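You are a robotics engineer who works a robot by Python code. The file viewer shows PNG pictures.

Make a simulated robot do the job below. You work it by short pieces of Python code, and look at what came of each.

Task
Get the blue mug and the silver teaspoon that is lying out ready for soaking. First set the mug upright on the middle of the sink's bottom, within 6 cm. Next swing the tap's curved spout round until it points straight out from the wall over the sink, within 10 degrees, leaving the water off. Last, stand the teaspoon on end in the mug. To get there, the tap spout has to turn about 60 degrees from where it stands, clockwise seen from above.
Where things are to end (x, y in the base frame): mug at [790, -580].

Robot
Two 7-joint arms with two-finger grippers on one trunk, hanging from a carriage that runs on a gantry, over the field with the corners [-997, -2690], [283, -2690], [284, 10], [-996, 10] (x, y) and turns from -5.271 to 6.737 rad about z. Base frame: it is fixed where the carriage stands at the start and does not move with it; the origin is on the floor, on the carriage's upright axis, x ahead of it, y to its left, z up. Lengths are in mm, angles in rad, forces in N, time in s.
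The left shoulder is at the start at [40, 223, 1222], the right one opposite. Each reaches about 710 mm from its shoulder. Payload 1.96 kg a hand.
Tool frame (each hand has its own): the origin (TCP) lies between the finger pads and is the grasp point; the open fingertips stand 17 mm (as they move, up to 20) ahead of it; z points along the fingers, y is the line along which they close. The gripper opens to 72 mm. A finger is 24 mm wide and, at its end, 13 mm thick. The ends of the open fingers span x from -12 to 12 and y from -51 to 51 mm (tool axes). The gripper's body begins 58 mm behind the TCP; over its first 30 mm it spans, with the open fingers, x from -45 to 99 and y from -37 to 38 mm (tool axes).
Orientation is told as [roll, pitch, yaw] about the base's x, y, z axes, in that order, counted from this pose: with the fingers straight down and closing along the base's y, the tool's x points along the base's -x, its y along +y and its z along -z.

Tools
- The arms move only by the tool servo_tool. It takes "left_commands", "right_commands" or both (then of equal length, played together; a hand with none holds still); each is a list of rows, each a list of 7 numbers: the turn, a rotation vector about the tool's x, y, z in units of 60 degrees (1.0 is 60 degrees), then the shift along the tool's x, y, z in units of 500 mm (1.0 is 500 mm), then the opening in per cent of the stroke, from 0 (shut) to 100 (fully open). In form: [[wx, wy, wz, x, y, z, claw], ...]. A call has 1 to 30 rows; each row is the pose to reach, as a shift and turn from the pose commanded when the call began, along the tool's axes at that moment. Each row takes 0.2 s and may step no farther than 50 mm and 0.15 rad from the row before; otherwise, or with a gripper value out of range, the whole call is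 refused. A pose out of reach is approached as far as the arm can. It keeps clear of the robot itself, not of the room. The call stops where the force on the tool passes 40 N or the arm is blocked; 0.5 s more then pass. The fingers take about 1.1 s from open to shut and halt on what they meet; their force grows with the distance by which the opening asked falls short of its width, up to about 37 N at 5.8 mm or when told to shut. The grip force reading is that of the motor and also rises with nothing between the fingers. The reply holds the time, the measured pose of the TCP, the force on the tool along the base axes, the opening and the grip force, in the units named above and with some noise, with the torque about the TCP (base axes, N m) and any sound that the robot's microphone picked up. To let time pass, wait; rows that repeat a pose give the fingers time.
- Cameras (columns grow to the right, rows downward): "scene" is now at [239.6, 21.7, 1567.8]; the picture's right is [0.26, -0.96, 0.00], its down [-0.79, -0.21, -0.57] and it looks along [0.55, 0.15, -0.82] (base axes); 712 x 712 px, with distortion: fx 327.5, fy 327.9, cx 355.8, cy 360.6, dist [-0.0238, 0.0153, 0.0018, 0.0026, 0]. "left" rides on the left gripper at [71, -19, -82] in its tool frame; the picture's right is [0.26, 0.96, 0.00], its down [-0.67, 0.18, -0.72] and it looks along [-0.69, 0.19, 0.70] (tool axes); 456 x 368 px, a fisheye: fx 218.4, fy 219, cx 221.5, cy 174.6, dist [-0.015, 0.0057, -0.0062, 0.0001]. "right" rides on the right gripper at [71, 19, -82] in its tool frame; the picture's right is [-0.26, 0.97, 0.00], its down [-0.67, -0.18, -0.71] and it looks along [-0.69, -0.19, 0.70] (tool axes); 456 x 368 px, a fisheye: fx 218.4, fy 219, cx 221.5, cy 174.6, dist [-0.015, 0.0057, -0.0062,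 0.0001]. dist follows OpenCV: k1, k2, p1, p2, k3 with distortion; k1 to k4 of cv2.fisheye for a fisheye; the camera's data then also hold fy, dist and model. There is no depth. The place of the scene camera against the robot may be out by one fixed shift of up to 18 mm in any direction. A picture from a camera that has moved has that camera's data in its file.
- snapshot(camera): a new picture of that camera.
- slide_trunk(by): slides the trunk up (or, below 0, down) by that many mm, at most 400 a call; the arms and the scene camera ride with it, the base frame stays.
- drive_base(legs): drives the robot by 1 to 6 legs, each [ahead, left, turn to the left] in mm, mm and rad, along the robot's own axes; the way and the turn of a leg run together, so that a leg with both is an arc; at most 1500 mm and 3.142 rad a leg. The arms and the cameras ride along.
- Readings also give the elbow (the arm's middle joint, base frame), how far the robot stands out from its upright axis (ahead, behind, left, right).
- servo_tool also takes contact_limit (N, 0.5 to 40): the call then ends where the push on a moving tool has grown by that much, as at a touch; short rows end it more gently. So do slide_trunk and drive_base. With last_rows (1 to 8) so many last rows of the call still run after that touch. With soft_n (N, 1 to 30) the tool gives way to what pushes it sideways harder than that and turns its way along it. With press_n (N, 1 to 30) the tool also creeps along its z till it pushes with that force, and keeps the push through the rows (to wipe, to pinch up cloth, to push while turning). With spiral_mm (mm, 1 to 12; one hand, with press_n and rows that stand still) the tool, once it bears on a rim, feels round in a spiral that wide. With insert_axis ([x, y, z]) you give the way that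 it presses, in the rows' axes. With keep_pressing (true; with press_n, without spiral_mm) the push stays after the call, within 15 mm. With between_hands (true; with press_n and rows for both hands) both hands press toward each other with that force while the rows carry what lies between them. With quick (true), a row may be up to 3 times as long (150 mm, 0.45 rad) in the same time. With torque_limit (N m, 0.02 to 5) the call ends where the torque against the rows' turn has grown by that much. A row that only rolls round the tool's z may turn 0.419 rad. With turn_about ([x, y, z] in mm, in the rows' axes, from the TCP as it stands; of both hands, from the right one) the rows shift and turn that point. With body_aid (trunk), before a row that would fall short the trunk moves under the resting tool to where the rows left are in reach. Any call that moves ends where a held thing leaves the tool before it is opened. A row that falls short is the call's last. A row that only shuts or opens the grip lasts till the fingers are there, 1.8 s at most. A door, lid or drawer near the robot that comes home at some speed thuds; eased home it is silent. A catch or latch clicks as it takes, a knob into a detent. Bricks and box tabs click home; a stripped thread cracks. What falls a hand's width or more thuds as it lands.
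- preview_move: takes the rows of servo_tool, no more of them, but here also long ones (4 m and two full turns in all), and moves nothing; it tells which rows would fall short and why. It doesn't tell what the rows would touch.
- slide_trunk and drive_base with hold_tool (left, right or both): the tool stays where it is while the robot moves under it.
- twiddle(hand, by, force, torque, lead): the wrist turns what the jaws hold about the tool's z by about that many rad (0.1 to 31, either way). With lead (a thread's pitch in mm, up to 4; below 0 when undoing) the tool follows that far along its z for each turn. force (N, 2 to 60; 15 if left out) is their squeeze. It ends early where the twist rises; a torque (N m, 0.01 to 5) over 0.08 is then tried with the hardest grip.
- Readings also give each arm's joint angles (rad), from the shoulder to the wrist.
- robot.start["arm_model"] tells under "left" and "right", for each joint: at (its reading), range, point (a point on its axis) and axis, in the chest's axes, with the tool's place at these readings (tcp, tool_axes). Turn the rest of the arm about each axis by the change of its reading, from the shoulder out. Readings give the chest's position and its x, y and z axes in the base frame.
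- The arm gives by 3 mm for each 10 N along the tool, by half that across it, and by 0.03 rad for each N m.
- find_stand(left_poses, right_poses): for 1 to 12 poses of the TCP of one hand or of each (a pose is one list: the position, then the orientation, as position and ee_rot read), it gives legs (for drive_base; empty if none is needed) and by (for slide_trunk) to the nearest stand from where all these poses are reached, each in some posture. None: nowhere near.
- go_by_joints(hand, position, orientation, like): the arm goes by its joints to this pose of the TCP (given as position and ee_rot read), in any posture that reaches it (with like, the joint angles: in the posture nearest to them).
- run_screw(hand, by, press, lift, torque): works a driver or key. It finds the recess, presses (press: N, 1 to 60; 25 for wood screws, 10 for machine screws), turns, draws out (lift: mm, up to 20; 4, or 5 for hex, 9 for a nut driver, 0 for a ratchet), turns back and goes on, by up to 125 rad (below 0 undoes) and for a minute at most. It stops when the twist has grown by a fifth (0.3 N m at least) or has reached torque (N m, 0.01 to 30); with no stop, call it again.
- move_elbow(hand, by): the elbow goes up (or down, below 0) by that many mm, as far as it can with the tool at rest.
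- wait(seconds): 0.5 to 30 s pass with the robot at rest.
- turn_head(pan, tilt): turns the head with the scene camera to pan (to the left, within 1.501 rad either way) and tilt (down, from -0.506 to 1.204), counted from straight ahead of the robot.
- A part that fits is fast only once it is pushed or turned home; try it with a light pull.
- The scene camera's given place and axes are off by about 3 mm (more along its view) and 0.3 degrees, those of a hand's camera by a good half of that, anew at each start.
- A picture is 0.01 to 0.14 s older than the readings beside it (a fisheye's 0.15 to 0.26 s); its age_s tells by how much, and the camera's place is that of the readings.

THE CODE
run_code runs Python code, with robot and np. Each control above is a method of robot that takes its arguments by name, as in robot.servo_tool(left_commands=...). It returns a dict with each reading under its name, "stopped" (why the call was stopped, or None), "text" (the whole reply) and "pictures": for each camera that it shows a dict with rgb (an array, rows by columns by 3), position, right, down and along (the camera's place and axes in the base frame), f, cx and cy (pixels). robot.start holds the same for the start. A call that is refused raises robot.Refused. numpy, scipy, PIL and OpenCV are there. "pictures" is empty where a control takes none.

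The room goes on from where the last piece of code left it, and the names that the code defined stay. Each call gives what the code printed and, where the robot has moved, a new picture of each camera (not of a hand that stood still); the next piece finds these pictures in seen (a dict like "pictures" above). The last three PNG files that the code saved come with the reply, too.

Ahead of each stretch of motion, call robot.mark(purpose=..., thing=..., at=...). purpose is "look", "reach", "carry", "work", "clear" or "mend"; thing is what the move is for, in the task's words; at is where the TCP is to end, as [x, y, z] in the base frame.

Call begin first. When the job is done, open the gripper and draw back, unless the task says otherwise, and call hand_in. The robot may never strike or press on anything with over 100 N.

Request:
begin()

```text
The code runs in /workdir/runs/start0.
time: 0.0
left_position: [394.1, 178.7, 1131.4]
left_ee_rot: [0.0, 0.0, 0.002]
left_contact_force: [-0.6, 0.5, -0.6]
left_wrist_torque: [0.01, 0.02, 0.01]
left_width: 72.2
left_gripper_force: 0.0
left_joint angles: [2.738, 0.003, 0.178, 1.84, 0.117, -0.901, 0.07]
left_elbow: [166.5, 220.0, 1447.6]
right_position: [344.7, -129.8, 1130.6]
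right_ee_rot: [0.0, -0.004, 0.001]
right_contact_force: [0.9, -0.1, 1.0]
right_wrist_torque: [0.03, 0.02, 0.02]
right_width: 71.8
right_gripper_force: 0.1
right_joint angles: [2.728, 0.209, 0.635, 2.011, 0.6, -0.803, 0.086]
right_elbow: [163.6, -258.9, 1447.6]
trunk travel left (down, up): [-545.0, 295.0]
robot x, y, heading: [-3.0, -1.8, 0.004]
stands out: [441.0, 94.0, 274.0, 323.0]
chest position: [-0.8, -0.6, 1222.1]
chest axes: [[1.0, 0.0, 0.0], [0.0, 1.0, 0.0], [0.0, 0.0, 1.0]]
head pan, tilt: [0.265, 0.958]
at 0 s; pictures: scene, right, left
```

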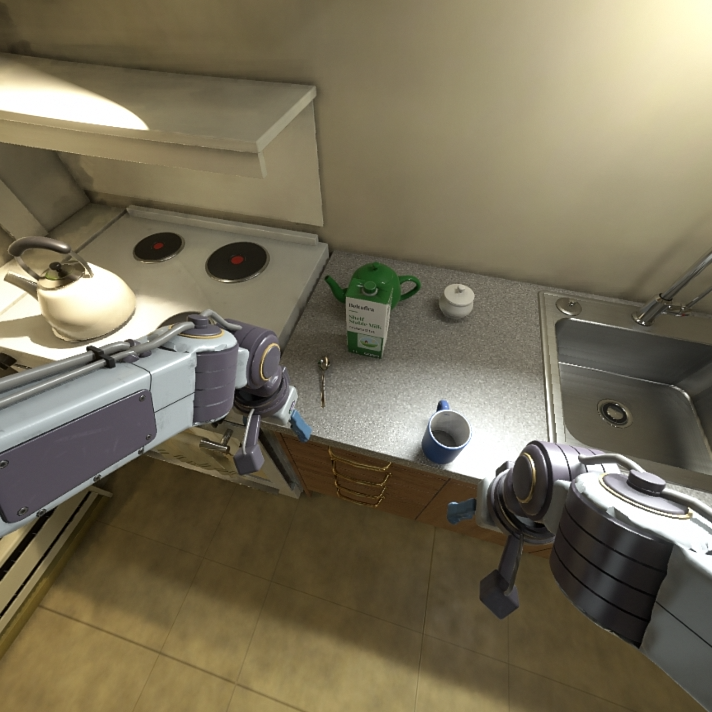

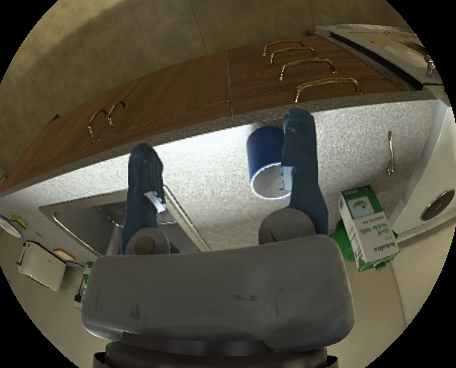

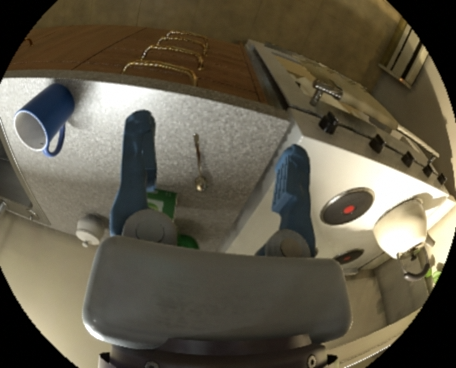

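```python
import cv2, pprint
from PIL import Image
s=robot.start
for k,v in s.items():
    if k not in('pictures','text'): print(k, v)
for c,p in s['pictures'].items():
    print(c,{k:v for k,v in p.items() if k!='rgb'})
def crop(p,box,sc,name):
    im=Image.fromarray(p['rgb']).crop(box); im=im.resize((int(im.width*sc),int(im.height*sc)),Image.LANCZOS); im.save(name)
crop(s['pictures']['scene'],(280,320,500,500),5,'a.png')
crop(s['pictures']['scene'],(512,220,712,500),4,'b.png')
```

```text
stopped None
time 0.0
left_position [394.1, 178.7, 1131.4]
left_ee_rot [0.0, 0.0, 0.002]
left_contact_force [-0.6, 0.5, -0.6]
left_wrist_torque [0.01, 0.02, 0.01]
left_width 72.2
left_gripper_force 0.0
left_joint angles [2.738, 0.003, 0.178, 1.84, 0.117, -0.901, 0.07]
left_elbow [166.5, 220.0, 1447.6]
right_position [344.7, -129.8, 1130.6]
right_ee_rot [0.0, -0.004, 0.001]
right_contact_force [0.9, -0.1, 1.0]
right_wrist_torque [0.03, 0.02, 0.02]
right_width 71.8
right_gripper_force 0.1
right_joint angles [2.728, 0.209, 0.635, 2.011, 0.6, -0.803, 0.086]
right_elbow [163.6, -258.9, 1447.6]
trunk travel left (down, up) [-545.0, 295.0]
robot x, y, heading [-3.0, -1.8, 0.004]
stands out [441.0, 94.0, 274.0, 323.0]
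chest position [-0.8, -0.6, 1222.1]
chest axes [[1.0, 0.0, 0.0], [0.0, 1.0, 0.0], [0.0, 0.0, 1.0]]
head pan, tilt [0.265, 0.958]
arm_model {'left': {'at': [2.73842, 0.00419, 0.17715, 1.84045, 0.11764, -0.90076, 0.06929], 'range': [[-1.15192, 2.96706], [-0.40143, 2.56563], [-2.56563, 2.56563], [0.03491, 2.51327], [-1.46608, 1.46608], [-2.00713, 2.00713], [-3.00197, 3.00197]], 'point': [[40.0, 157.9, 0.0], [40.0, 222.7, 0.0], [70.7, 223.0, 71.9], [167.4, 218.9, 229.0], [341.4, 182.8, 125.0], [395.6, 179.0, 81.9], [395.6, 179.0, 26.9]], 'axis': [[0.0, -1.0, 0.0], [-0.9198, 0.0, 0.3924], [-0.3924, -0.0041, -0.9198], [0.1605, 0.9843, -0.0729], [0.6195, -0.0429, 0.7839], [-0.0691, -0.9976, 0.0], [-0.0001, 0.0, 1.0]], 'slides': [False, False, False, False, False, False, False], 'tcp': [395.7, 179.0, -91.1], 'tool_axes': [[-1.0, -0.0001, -0.0001], [-0.0001, 1.0, 0.0], [0.0001, 0.0, -1.0]]}, 'right': {'at': [2.72708, 0.20874, 0.63565, 2.01097, 0.59987, -0.80285, 0.08604], 'range': [[-1.15192, 2.96706], [-0.40143, 2.56563], [-2.56563, 2.56563], [0.03491, 2.51327], [-1.46608, 1.46608], [-2.00713, 2.00713], [-3.00197, 3.00197]], 'point': [[40.0, -157.9, 0.0], [40.0, -222.7, 0.0], [70.8, -238.9, 70.0], [164.5, -260.5, 227.5], [294.5, -133.7, 130.6], [344.3, -129.3, 82.5], [344.3, -129.3, 27.5]], 'axis': [[0.0, -1.0, 0.0], [0.9153, 0.0, -0.4027], [0.3939, -0.2072, 0.8955], [-0.4763, 0.7872, 0.3917], [-0.6913, -0.0601, -0.72], [0.0865, -0.9962, 0.0], [0.001, 0.0001, -1.0]], 'slides': [False, False, False, False, False, False, False], 'tcp': [344.5, -129.3, -90.5], 'tool_axes': [[-1.0, -0.0005, -0.001], [-0.0005, 1.0, 0.0001], [0.001, 0.0001, -1.0]]}}
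scene {'position': array([ 239.6,   21.7, 1567.8]), 'right': array([ 0.2624, -0.9649,  0.    ]), 'down': array([-0.7894, -0.2147, -0.575 ]), 'along': array([ 0.5549,  0.1509, -0.8181]), 'f': 327.5, 'cx': 355.8, 'cy': 360.6, 'fy': 327.9, 'dist': array([-0.0238,  0.0153,  0.0018,  0.0026,  0.    ]), 'model': 'radial', 'age_s': 0.041}
right {'position': array([ 274.2, -109.9, 1212.6]), 'right': array([ 2.609e-01,  9.654e-01, -1.000e-04]), 'down': array([ 0.6744, -0.1822,  0.7155]), 'along': array([ 0.6907, -0.1867, -0.6986]), 'f': 218.4, 'cx': 221.5, 'cy': 174.6, 'fy': 219.0, 'dist': array([-0.015 ,  0.0057, -0.0062,  0.0001]), 'model': 'fisheye', 'age_s': 0.238}
left {'position': array([ 325.1,  160.9, 1212.7]), 'right': array([-2.613e-01,  9.652e-01,  2.000e-04]), 'down': array([0.6745, 0.1826, 0.7154]), 'along': array([ 0.6904,  0.1871, -0.6988]), 'f': 218.4, 'cx': 221.5, 'cy': 174.6, 'fy': 219.0, 'dist': array([-0.015 ,  0.0057, -0.0062,  0.0001]), 'model': 'fisheye', 'age_s': 0.166}
at 0 s; pictures: a.png, b.png
```

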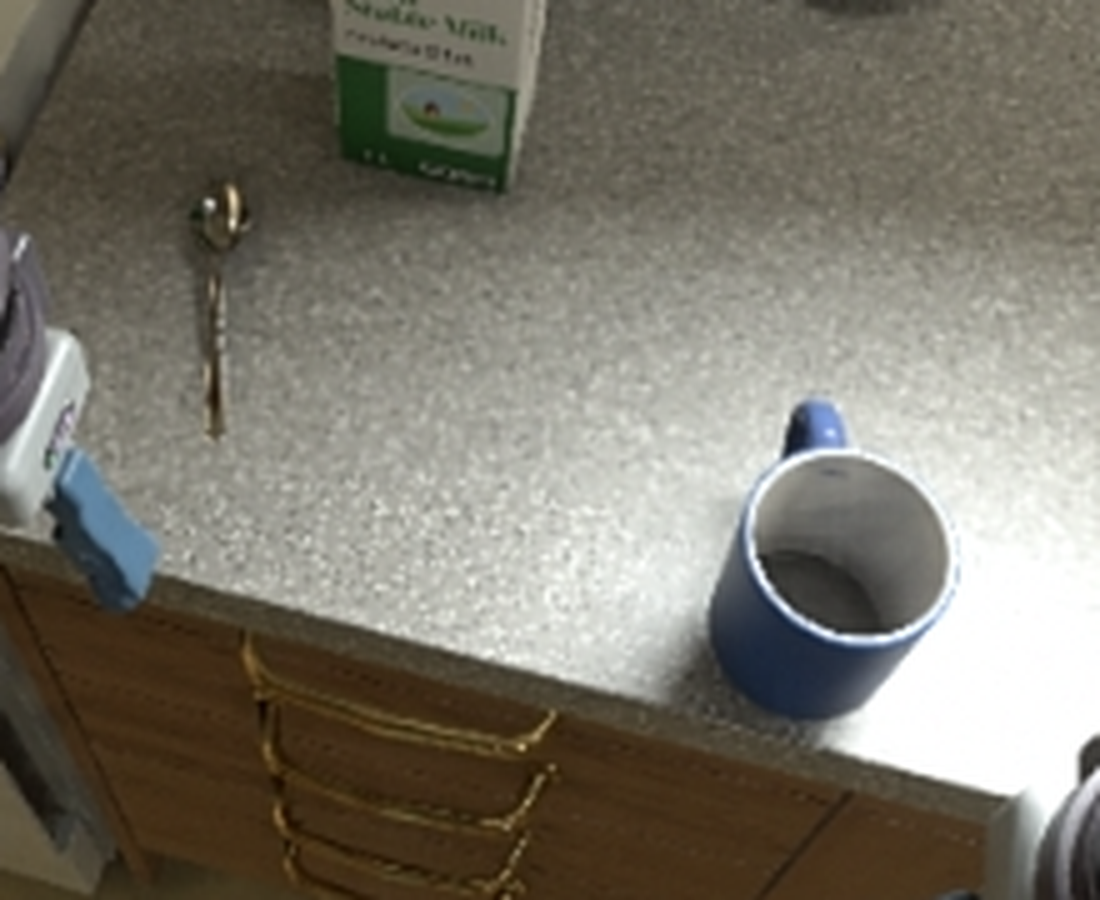

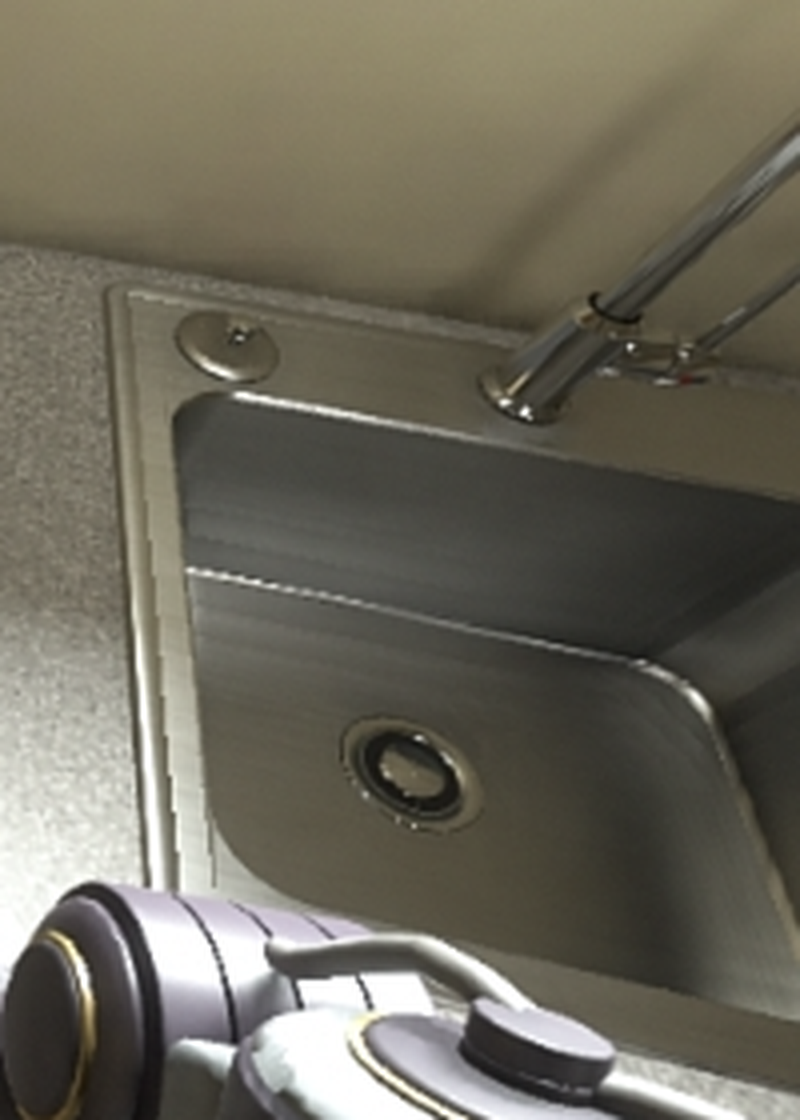

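```python
from scipy.spatial.transform import Rotation as Rot
from scipy.optimize import least_squares
def Kof(p): return np.array([[p['f'],0,p['cx']],[0,p['fy'],p['cy']],[0,0,1.]])
def Rof(p): return np.array([p['right'],p['down'],p['along']]).T
def ray(p,u,v):
    pt=np.array([[[u,v]]],float)
    if p['model']=='fisheye': n=cv2.fisheye.undistortPoints(pt,Kof(p),np.array(p['dist'],float))[0,0]
    else: n=cv2.undistortPoints(pt,Kof(p),np.array(p['dist'],float))[0,0]
    d=Rof(p)@np.array([n[0],n[1],1]); return np.array(p['position'],float),d/np.linalg.norm(d)
def proj(p,X):
    X=np.atleast_2d(np.array(X,float)); c=(X-p['position'])@Rof(p)
    if p['model']=='fisheye':
        r=np.hypot(c[:,0],c[:,1]); th=np.arctan2(r,c[:,2]); k=p['dist']
        td=th*(1+k[0]*th**2+k[1]*th**4+k[2]*th**6+k[3]*th**8)
        return np.c_[p['f']*td*c[:,0]/r+p['cx'],p['fy']*td*c[:,1]/r+p['cy']]
    return cv2.projectPoints(c,np.zeros(3),np.zeros(3),Kof(p),np.array(p['dist'],float))[0][:,0]
def onz(p,u,v,z):
    o,d=ray(p,u,v); return o+d*(z-o[2])/d[2]
def tri(*obs):
    A=np.zeros((3,3));b=np.zeros(3);rs=[]
    for p,u,v in obs:
        o,d=ray(p,u,v);M=np.eye(3)-np.outer(d,d);A+=M;b+=M@o;rs.append((o,M))
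    X=np.linalg.solve(A,b); return X,[float(np.linalg.norm(M@(X-o))) for o,M in rs]
from PIL import ImageDraw
def crop(p,box,sc,name,pts=None,grid=10,gamma=1.0):
    rgb=p['rgb']
    if gamma!=1: rgb=(255*(rgb/255.)**gamma).astype(np.uint8)
    im=Image.fromarray(rgb).crop(box); im=im.resize((int(im.width*sc),int(im.height*sc)),Image.BICUBIC)
    d=ImageDraw.Draw(im)
    if grid:
        for u in range(-(-box[0]//grid)*grid,box[2],grid):
            x=(u-box[0]+.5)*sc; d.line([x,0,x,8],fill='yellow'); d.text((x+2,8),str(u),fill='yellow')
        for v in range(-(-box[1]//grid)*grid,box[3],grid):
            y=(v-box[1]+.5)*sc; d.line([0,y,8,y],fill='yellow'); d.text((10,y-4),str(v),fill='yellow')
    if pts is not None:
        for u,v in pts:
            x=(u-box[0]+.5)*sc;y=(v-box[1]+.5)*sc; d.ellipse([x-1.5,y-1.5,x+1.5,y+1.5],fill='red')
    im.save(name)
P0=s['pictures']
crop(P0['left'],(0,60,240,210),5,'a.png')
crop(P0['right'],(220,90,420,220),6,'b.png')
crop(P0['scene'],(300,340,480,480),6,'c.png')
np.set_printoptions(precision=1,suppress=True)
```

```text
at 0 s; pictures: a.png, b.png, c.png
```

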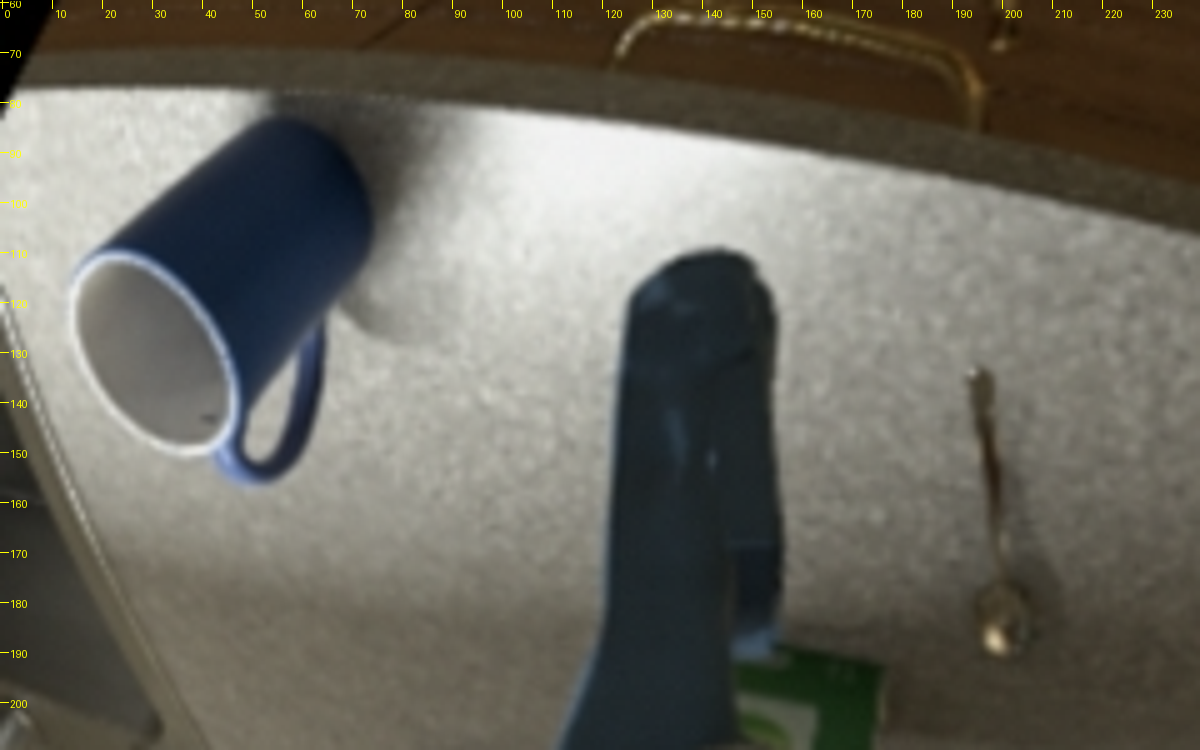

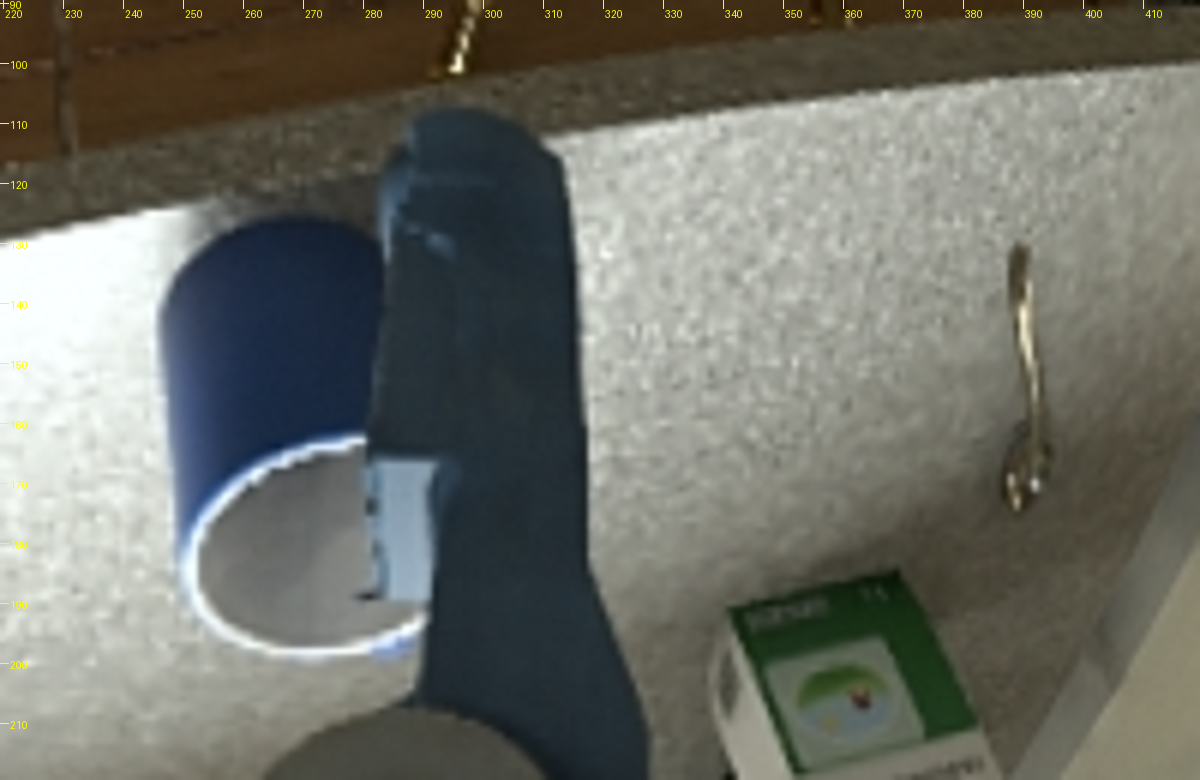

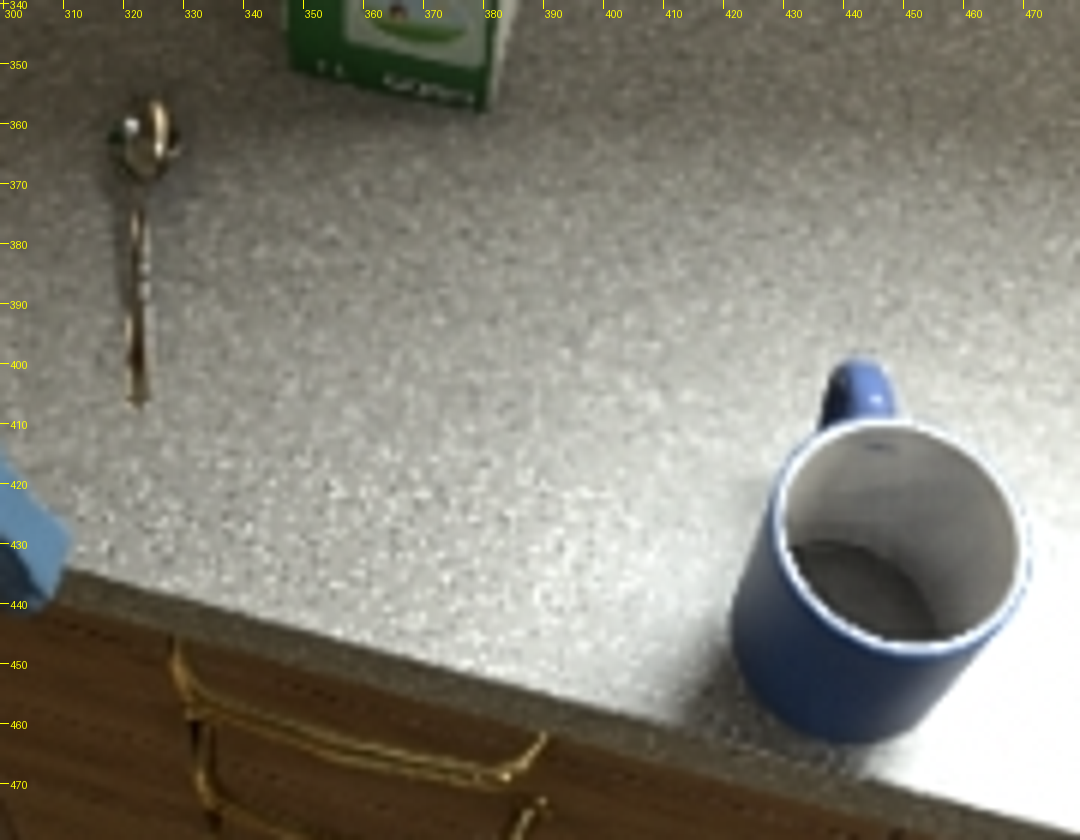

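```python
S,L,Rr=P0['scene'],P0['left'],P0['right']
pts={'sp_end':[(322.3,407),(195.5,133),(389.3,130)],'sp_tip':[(324,355.5),(200,190.8),(388.7,174.5)],
'mark':[(445.8,413.8),(41.4,143),(280.3,188.8)],'milkL':[(347.8,351.3),(176.5,192.5),(369,184.5)]}
for k,(a,b,c) in pts.items():
    print(k,tri((S,*a),(L,*b),(Rr,*c)),tri((L,*b),(Rr,*c)))
def px(box,sc,l): return [(box[0]+x/sc-.5,box[1]+y/sc-.5) for x,y in l]
rimL=px((0,60),5,[(75,310),(82,272),(115,255),(160,272),(200,315),(228,370),(234,410),(220,442),(190,452),(140,432),(100,385)])
rimR=px((220,90),6,[(360,440),(300,452),(250,480),(205,525),(189,575),(205,620),(250,647),(310,654),(370,643),(420,621)])
rimS=px((300,340),6,[(781,525),(792,470),(830,435),(880,424),(940,436),(995,480),(1023,545),(1012,600),(975,636),(920,648),(860,634),(805,585)])
def fitcirc(obs,x0):
    def f(x):
        r=[]
        for p,l in obs:
            for u,v in l:
                X=onz(p,u,v,x[2]); r.append(np.hypot(X[0]-x[0],X[1]-x[1])-x[3])
        return r
    o=least_squares(f,x0); return o.x,np.std(o.fun)
print(fitcirc([(L,rimL),(Rr,rimR)],[500,-100,1000,40]))
print(fitcirc([(L,rimL),(Rr,rimR),(S,rimS)],[500,-100,1000,40]))
```

```text
sp_end (array([543.9, 178.1, 904.8]), [5.447590456488748, 4.453883444797222, 1.5821561451809676]) (array([539.9, 173.6, 908. ]), [0.48941319536430977, 0.4894131953643591])
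sp_tip (array([677.5, 214.4, 914.9]), [7.370829668802377, 5.085566570680128, 2.6051817406990936]) (array([674.8, 209. , 917.1]), [0.8367841340968427, 0.8367841340966622])
mark (array([553.6, -81.1, 988.9]), [8.764903713940132, 4.004177024237203, 5.356931343049275]) (array([553.1, -86.3, 987.8]), [0.028723826474484414, 0.02872382647430887])
milkL (array([711.3, 164.8, 905.2]), [6.020859169794516, 3.9541947003254627, 2.2385139888122567]) (array([708.8, 160.9, 906.7]), [0.14995631241835822, 0.14995631241812848])
(array([ 520. ,  -93.4, 1000.8,   37.6]), np.float64(0.9244200548706138))
(array([ 518.5,  -87.3, 1003.6,   37.8]), np.float64(4.104542692683083))
at 0 s; pictures: none, as the robot has not moved
```

```python
def sh(p,d):
    q=dict(p); q['position']=np.array(p['position'])+d; return q
edgeL=px((0,60),5,[(30,88),(200,88),(500,108),(700,133),(900,167),(1180,227)])
edgeR=px((220,90),6,[(10,236),(150,211),(600,131),(800,102),(1000,78),(1190,63)])
edgeS=px((300,340),6,[(80,571),(300,628),(500,682),(640,720),(900,787),(1070,833)])
def f(x):
    S2=sh(S,x[:3]); r=[]
    for k,(a,b,c) in pts.items():
        X,_=tri((S2,*a),(L,*b),(Rr,*c))
        for p,uv in((S2,a),(L,b),(Rr,c)): r+=list((proj(p,X)[0]-uv)*2)
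    for p,l in [(L,rimL),(Rr,rimR),(S2,rimS)]:
        for u,v in l:
            X=onz(p,u,v,x[5]); r.append(np.hypot(X[0]-x[3],X[1]-x[4])-x[6])
    r+=list(x[:3]/10)
    return r
o=least_squares(f,[0,0,0,520,-93,1000,38]); print(o.x,np.std(o.fun))
dS=o.x[:3]; S2=sh(S,dS)
for k,(a,b,c) in pts.items(): print(k,tri((S2,*a),(L,*b),(Rr,*c)))
for z in (900,905,910):
    print(z)
    for p,l in((L,edgeL),(Rr,edgeR),(S2,edgeS)): print(np.array([onz(p,*uv,z)[:2] for uv in l]).T)
def circ(c,r,z,n=40):
    a=np.linspace(0,2*np.pi,n,endpoint=False); return np.c_[c[0]+r*np.cos(a),c[1]+r*np.sin(a),np.full(n,z)]
M=np.r_[circ(o.x[3:5],39.5,o.x[5]),circ(o.x[3:5],39.5,905)]
crop(L,(0,60,120,180),7,'a.png',proj(L,M))
crop(Rr,(220,90,340,220),7,'b.png',proj(Rr,M))
crop(S2,(400,380,500,480),8,'c.png',proj(S2,M))
for n,uv in dict(tapbase=(643,318),sinkBL=(556,320),sinkFL=(567,438),drain=(615,413),wall=(520,282)).items(): print(n,onz(S2,*uv,907),onz(S2,*uv,740))
```

```text
[  -5.7  -11.5    5.8  520.   -93.5 1000.8   37.5] 0.7218620476087261
sp_end (array([540.8, 173.4, 907.6]), [1.4192939701513747, 0.19463816785589583, 1.2580381982615627])
sp_tip (array([674.1, 209.8, 917.2]), [1.821733381657525, 1.4387989556460608, 1.0399351020817775])
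mark (array([553.8, -86.1, 987.6]), [0.9815791581776881, 0.6905127557726156, 0.3426587606431764])
milkL (array([708.6, 160.7, 906.8]), [0.27535069903037535, 0.24627679672449707, 0.17928423625684978])
900
[[ 474.   475.3  476.2  476.3  476.4  475.6]
 [-258.5 -143.2   -3.9   68.6  134.4  224.8]]
[[ 475.3  477.   477.6  477.4  477.1  477.6]
 [-164.9 -124.4    9.2   76.8  156.3  251.7]]
[[ 476.8  477.2  476.8  476.4  476.9  476.4]
 [ 173.1   90.4   17.6  -31.9 -121.1 -177.7]]
905
[[ 471.6  472.9  473.8  473.9  473.9  473.2]
 [-251.8 -138.3   -1.2   70.1  134.8  223.7]]
[[ 472.1  473.8  474.3  474.2  473.9  474.3]
 [-164.  -124.2    7.3   73.8  152.   245.9]]
[[ 475.   475.4  475.   474.6  475.1  474.6]
 [ 171.9   89.8   17.6  -31.6 -120.1 -176.3]]
910
[[ 469.2  470.5  471.4  471.5  471.5  470.8]
 [-245.  -133.4    1.4   71.5  135.2  222.7]]
[[ 468.9  470.6  471.1  470.9  470.6  471.1]
 [-163.1 -124.     5.4   70.8  147.8  240.1]]
[[ 473.2  473.6  473.2  472.8  473.3  472.8]
 [ 170.7   89.3   17.5  -31.3 -119.2 -174.9]]
tapbase [1033.1 -590.9  907. ] [1233.3 -741.5  740. ]
sinkBL [ 961.4 -359.3  907. ] [1143.6 -451.8  740. ]
sinkFL [ 609.9 -355.3  907. ] [ 704.1 -446.9  740. ]
drain [ 700.8 -465.1  907. ] [ 817.8 -584.1  740. ]
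wall [1094.6 -266.8  907. ] [1310.2 -336.2  740. ]
at 0 s; pictures: a.png, b.png, c.png
```

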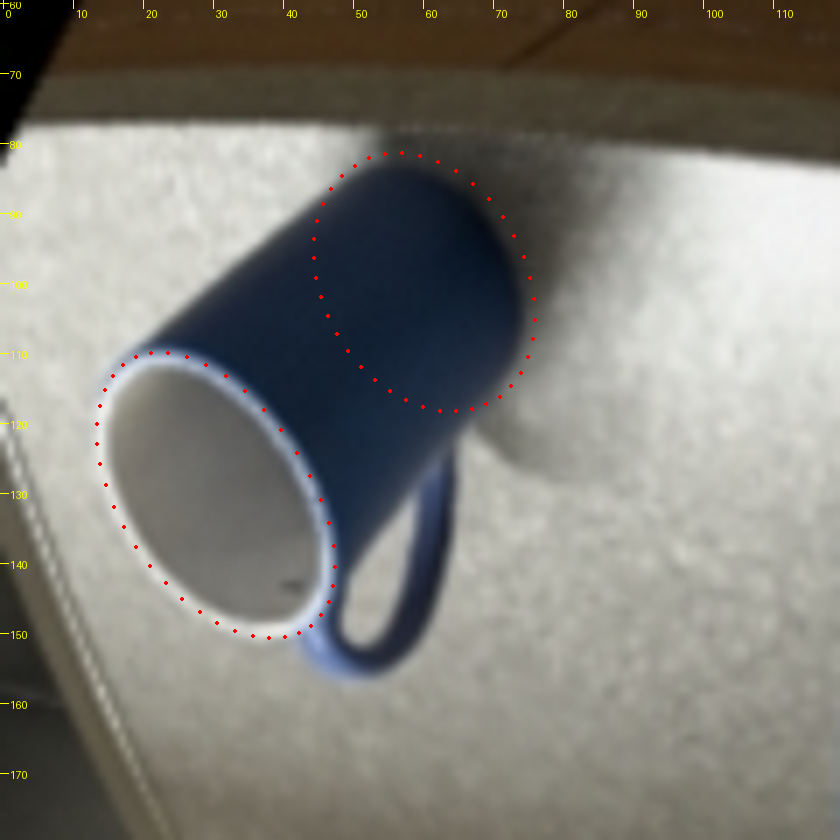

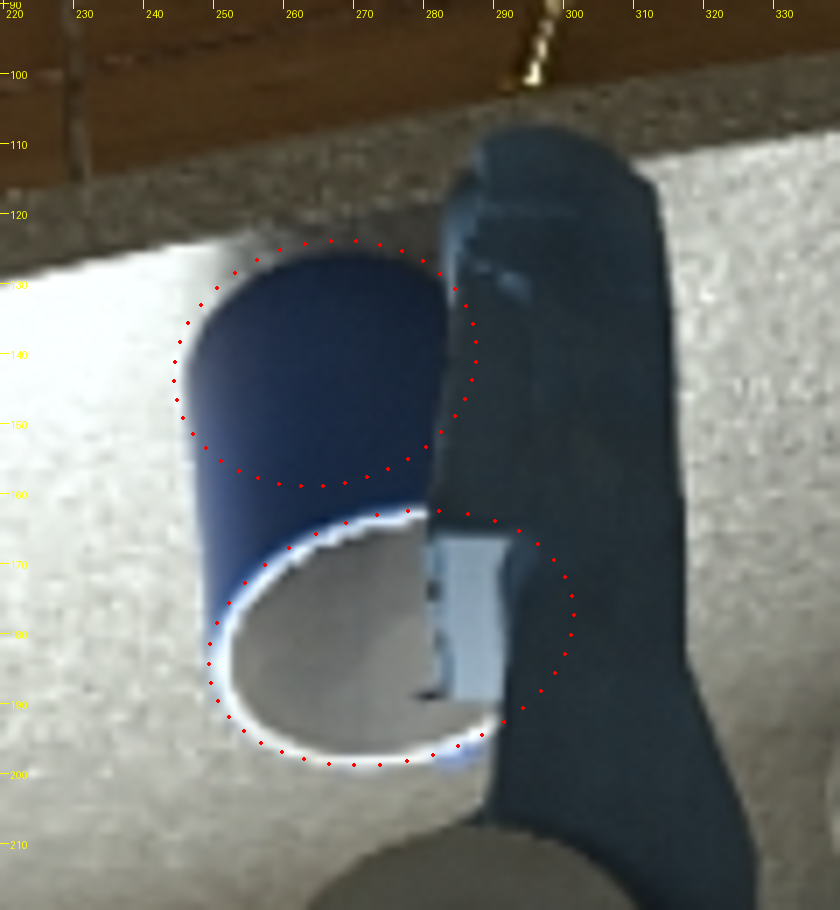

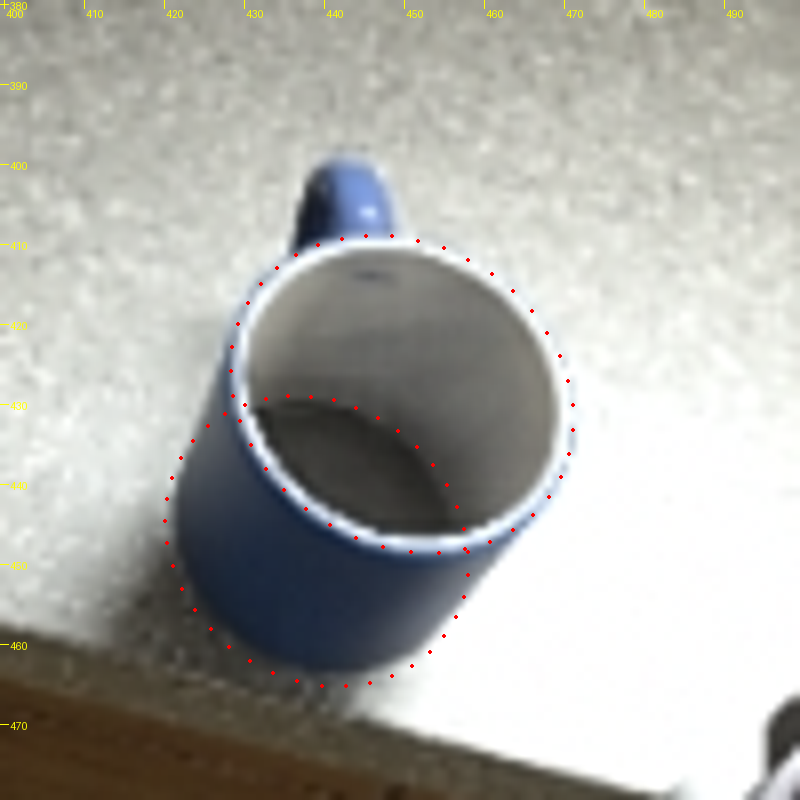

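```python
robot.mark(purpose="look",thing="tap spout and sink",at=[345,-130,1131])
r=robot.turn_head(pan=-0.25,tilt=0.78); print(r['text'])
```

```text
time: 1.3
left_position: [394.1, 178.7, 1131.4]
left_ee_rot: [0.0, 0.0, 0.002]
left_contact_force: [0.3, 0.3, 0.8]
left_wrist_torque: [0.0, 0.0, 0.03]
left_width: 72.2
left_gripper_force: 0.2
left_joint angles: [2.738, 0.003, 0.176, 1.84, 0.117, -0.901, 0.07]
left_elbow: [166.5, 220.0, 1447.6]
right_position: [344.7, -129.8, 1130.6]
right_ee_rot: [0.0, -0.004, 0.001]
right_contact_force: [0.2, -0.2, 1.1]
right_wrist_torque: [-0.02, -0.01, 0.0]
right_width: 71.8
right_gripper_force: 0.1
right_joint angles: [2.728, 0.209, 0.635, 2.011, 0.6, -0.803, 0.086]
right_elbow: [163.6, -258.9, 1447.6]
trunk travel left (down, up): [-545.0, 295.0]
robot x, y, heading: [-3.0, -1.8, 0.004]
stands out: [441.0, 94.0, 274.0, 323.0]
chest position: [-0.8, -0.6, 1222.1]
chest axes: [[1.0, 0.0, 0.0], [0.0, 1.0, 0.0], [0.0, 0.0, 1.0]]
head pan, tilt: [-0.248, 0.78]
at 1 s; pictures: scene
```

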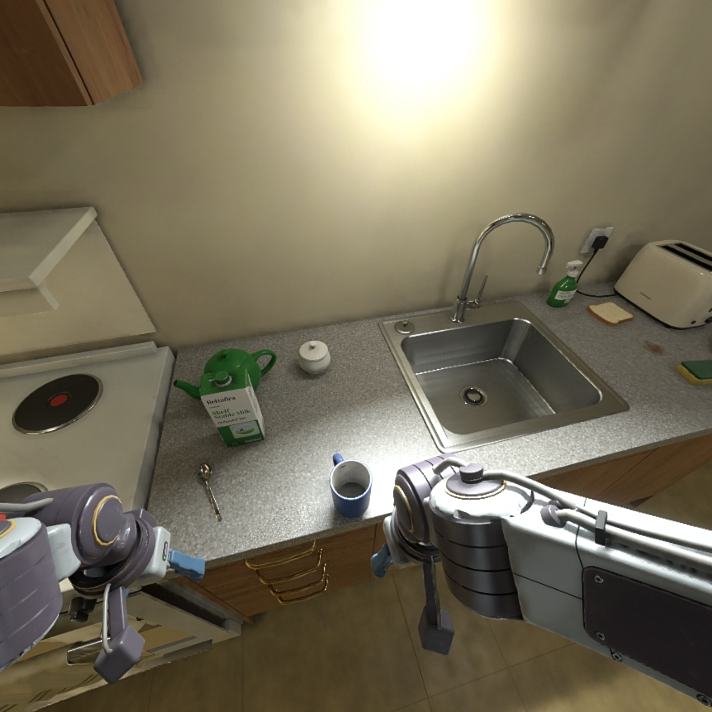

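```python
S1raw=seen['scene']; S1=sh(S1raw,dS); print(S1raw['position'])
crop(S1,(370,195,640,460),4,'a.png')
crop(S1,(180,430,400,540),5,'b.png',proj(S1,np.r_[M,[[540.8,173.4,907.6],[674.1,209.8,917.2],[708.6,160.7,906.8]]]))
for n,uv in dict(tapbase=(457.5,319),BL=(399,338),BR=(527,316),FR=(607,404),FL=(448,440),wall=(340,322)).items(): print(n,onz(S1,*uv,908))
for z in (740,750,760): print(onz(S1,473,396.5,z))
```

```text
[ 251.4  -23.2 1583.6]
tapbase [1023.  -588.1  908. ]
BL [ 978.2 -362.1  908. ]
BR [ 980.5 -828.6  908. ]
FR [ 596.2 -801.5  908. ]
FL [ 599.5 -350.3  908. ]
wall [1104.6 -197.7  908. ]
[ 818.1 -581.2  740. ]
[ 811.3 -574.8  750. ]
[ 804.6 -568.3  760. ]
at 1 s; pictures: a.png, b.png
```

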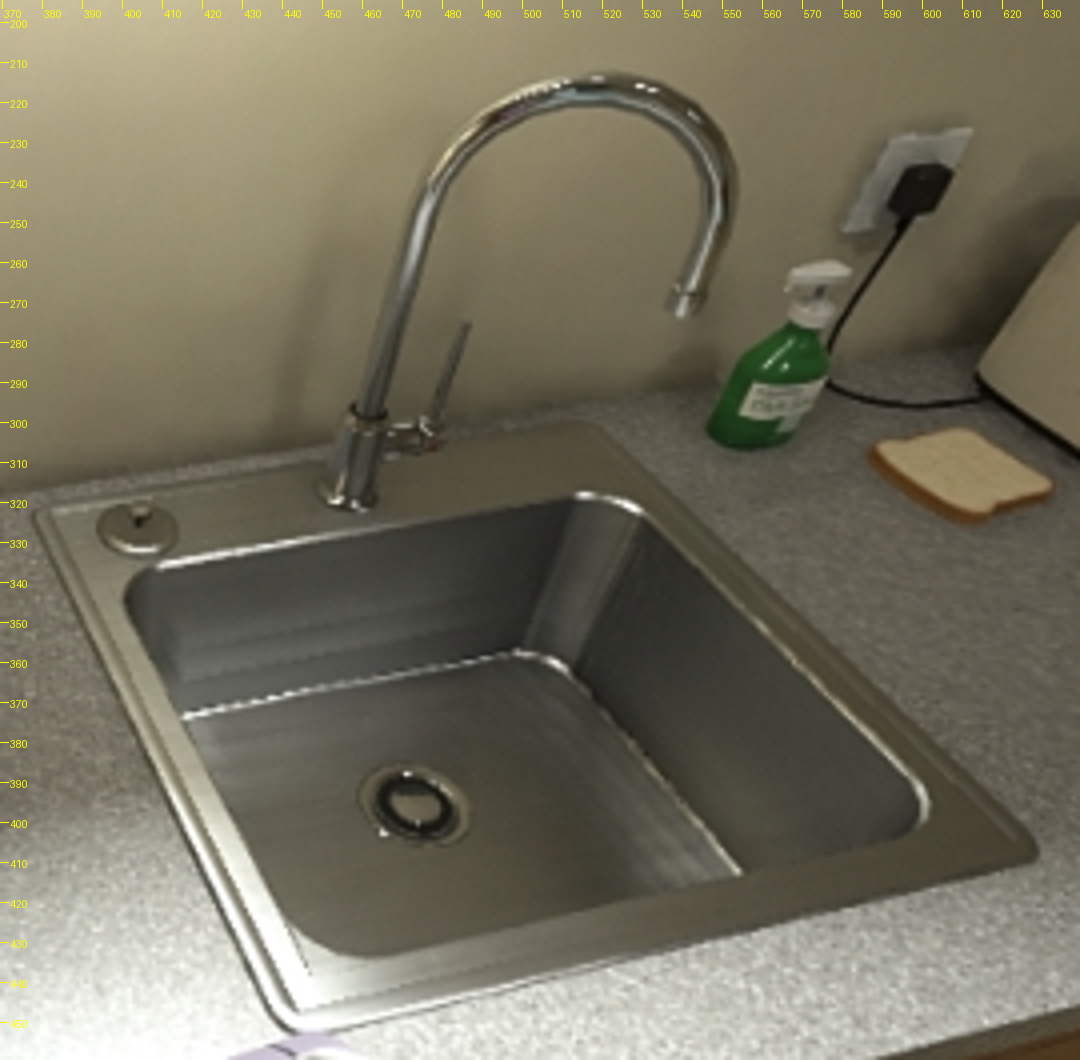

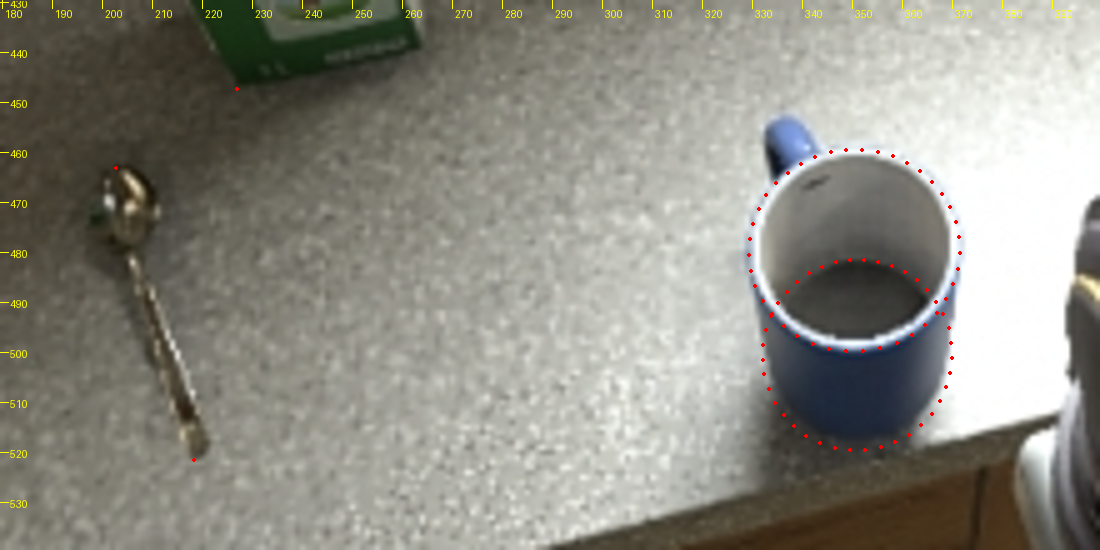

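```python
from scipy.spatial.transform import Slerp
R0=np.diag([-1.,1,-1])
def Rrpy(e): return Rot.from_euler('xyz',e).as_matrix()@R0
def rpy(R): return Rot.from_matrix(R@R0).as_euler('xyz')
last=r
def pose(h,r=None):
    r=r or last; return np.array(r[h+'_position'],float),Rrpy(r[h+'_ee_rot'])
def row(p0,R0_,p,R,g):
    return list(Rot.from_matrix(R0_.T@R).as_rotvec()/(np.pi/3))+list(R0_.T@(np.array(p)-p0)/500)+[float(g)]
def ease(n):
    t=np.arange(1,n+1)/n; return 0.35*t+0.65*(3*t**2-2*t**3)
def bez(P,t):
    P=[np.array(p,float) for p in P]
    while len(P)>1: P=[a*(1-t)+b*t for a,b in zip(P,P[1:])]
    return P[0]
def path(h,ctrl,R1,g0,g1,n,Rf=None):
    p0,Ra=pose(h); rv=Rot.from_matrix(Ra.T@R1).as_rotvec() if R1 is not None else np.zeros(3)
    return [row(p0,Ra,bez([p0]+list(ctrl),t),Rf(t) if Rf else Ra@Rot.from_rotvec(rv*t).as_matrix(),g0+(g1-g0)*t) for t in ease(n)]
def show(r,hs=('left','right')):
    print('t',r['time'],'stopped',r['stopped'])
    for h in hs: print(h,*[f"{k}={r[h+'_'+k]}" for k in('position','ee_rot','contact_force','wrist_torque','width','gripper_force','joint angles','elbow')])
    print('base',r['robot x, y, heading'],'chest',r['chest position'])
    known=('time','left_','right_','trunk travel','robot x','stands out','chest','head pan')
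    for l in r['text'].split('\n'):
        if not l.startswith(known): print('>>',l)
def servo(**k):
    global last
    last=robot.servo_tool(**k); show(last,[h for h in('left','right') if h+'_commands' in k]); return last
yawS=np.radians(15.3); RL=Rrpy([0,np.radians(-30),yawS])
lc=path('left',[[520,175,1090],[560,178.7,975]],RL,100,40,12)
rc=path('right',[[500,-131,1125],[520,-131,1045]],Rrpy([0,0,0]),100,55,12)
print(robot.preview_move(left_commands=lc,right_commands=rc)['text'])
print(robot.preview_move(left_commands=[row(*pose('left'),[570,181,925],RL,40)],right_commands=[row(*pose('right'),[520,-131,975],R0,50)])['text'])
RP=Rrpy([0,np.radians(42),np.radians(120)]); print(RP)
fs=robot.find_stand(left_poses=[[790,-590,865,*rpy(RP)],[790,-590,980,*rpy(RP)]],right_poses=[[790,-617,812,0,0,0],[790,-617,1020,0,0,0],[920,-760,1120,0,-1.2,0],[823,-585,1120,0,-1.2,0]])
print(fs)
crop(S1,(120,500,220,600),9,'a.png')
crop(S,(260,380,330,450),12,'b.png')
crop(S,(435,475,505,545),12,'c.png')
```

```text
every row is in reach
every row is in reach
[[ 0.4 -0.9  0.3]
 [-0.6 -0.5 -0.6]
 [ 0.7  0.  -0.7]]
{'stopped': None, 'text': 'legs: [[280.7, -525.0, 0.0]]\nby: -100.0', 'legs': [[280.7, -525.0, 0.0]], 'by': -100.0, 'pictures': {}}
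at 1 s; pictures: scene, a.png, b.png, c.png
```

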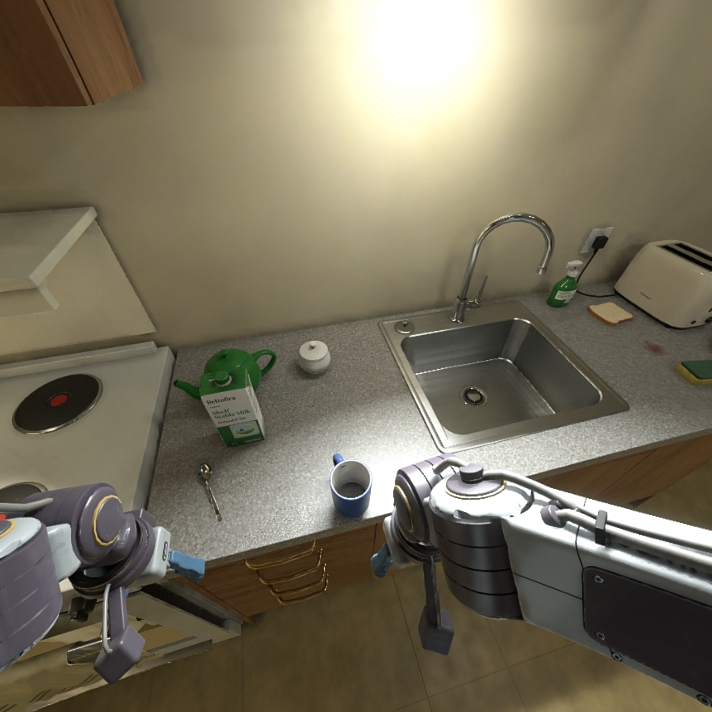

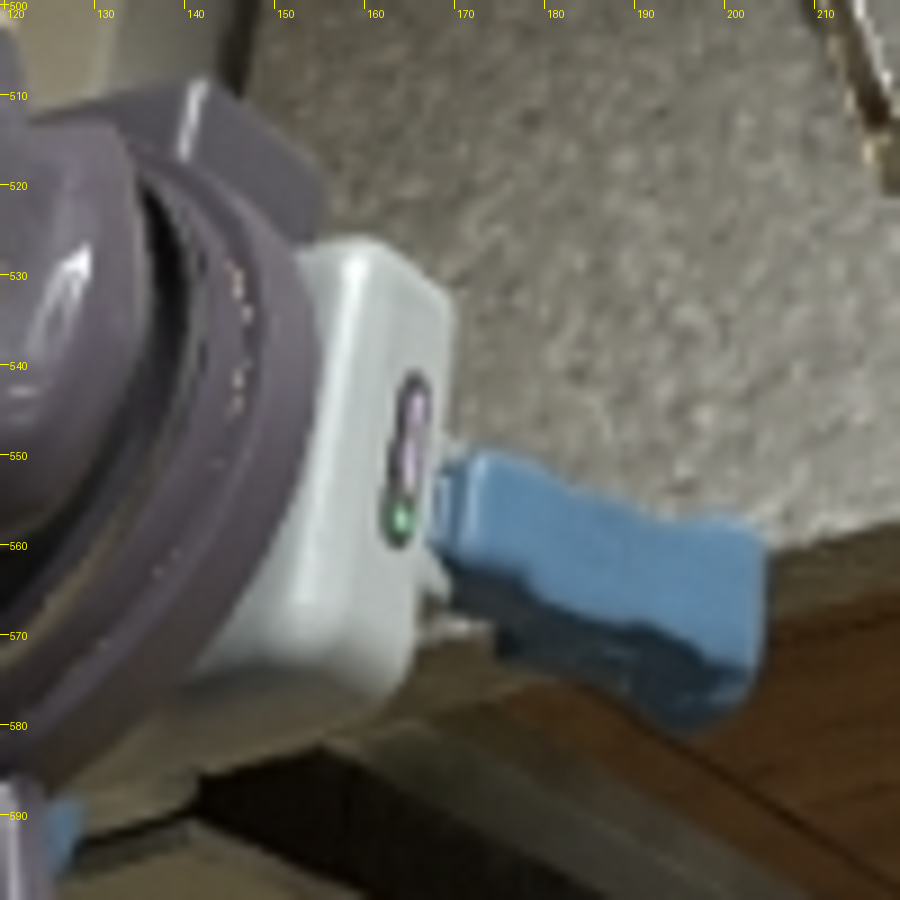

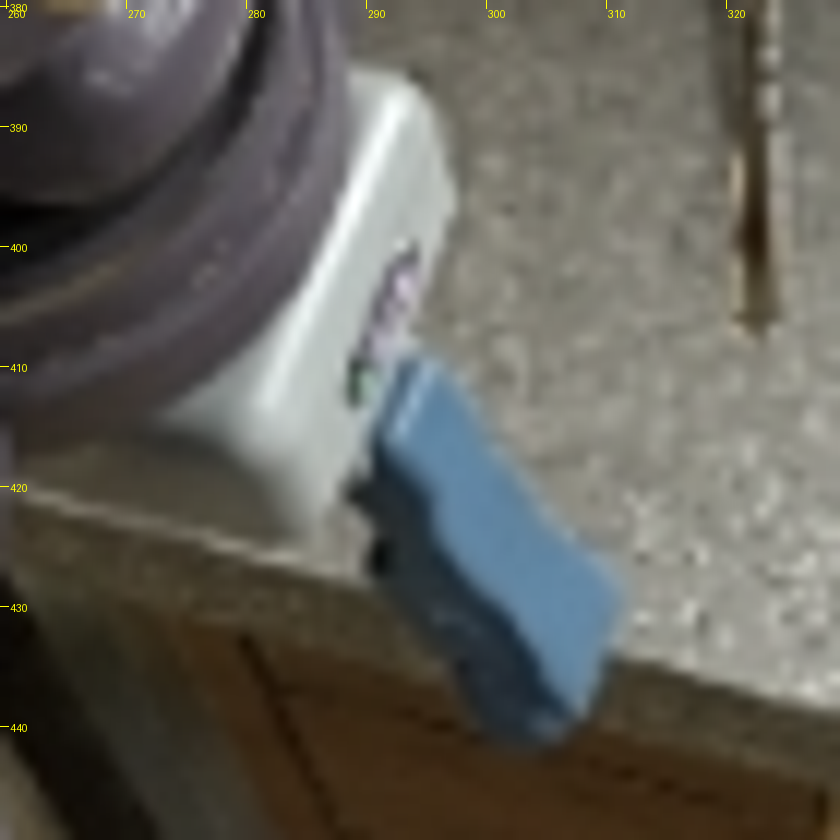

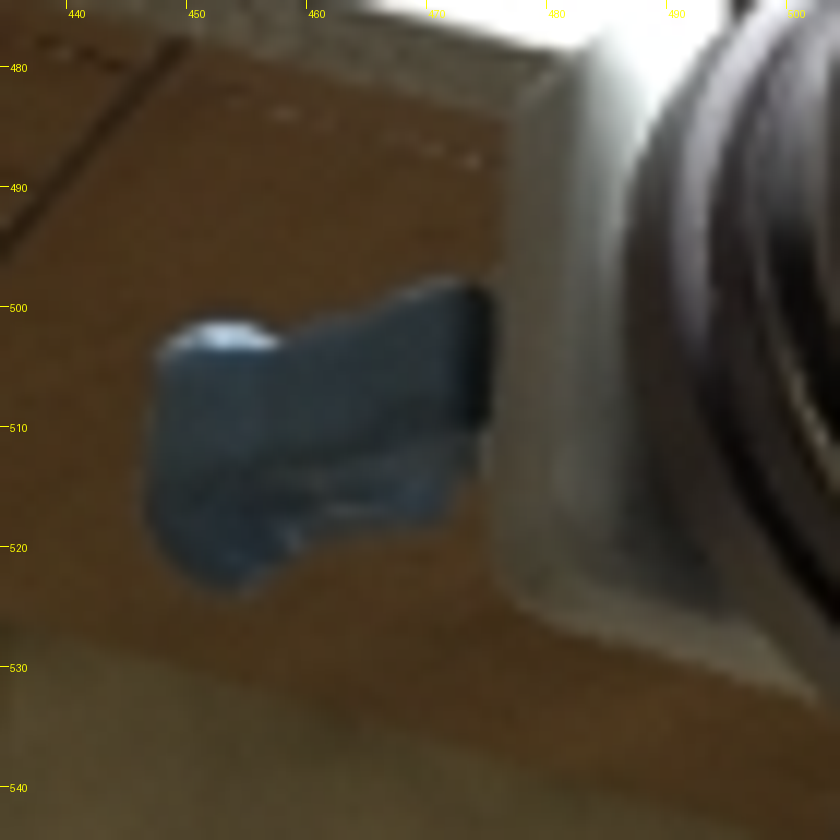

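```python
robot.mark(purpose="reach",thing="silver teaspoon",at=[569,181,927])
lc=path('left',[[520,175,1090],[562,179.2,965]],RL,100,40,11)
servo(left_commands=lc)
L1=robot.snapshot(camera='left')['pictures']['left']
spE=np.array([540.8,173.4,907.6]);spT=np.array([674.1,209.8,917.2])
crop(L1,(120,20,330,260),4,'a.png',proj(L1,[spE,spT,[569.7,181.3,909]]))
```

```text
t 4.2 stopped None
left position=[562.6, 179.0, 965.9] ee_rot=[0.004, -0.52, 0.265] contact_force=[-0.2, 0.0, 0.0] wrist_torque=[0.05, 0.02, 0.01] width=27.7 gripper_force=0.0 joint angles=[2.004, -0.148, 0.112, 1.299, 0.26, -0.211, 0.318] elbow=[285.7, 177.9, 1301.7]
base [-3.0, -1.8, 0.004] chest [-0.8, -0.6, 1222.1]
>> left joints allow a turn about the tool's z of: [3.665, -4.189]
at 4 s; pictures: scene, left, a.png
```

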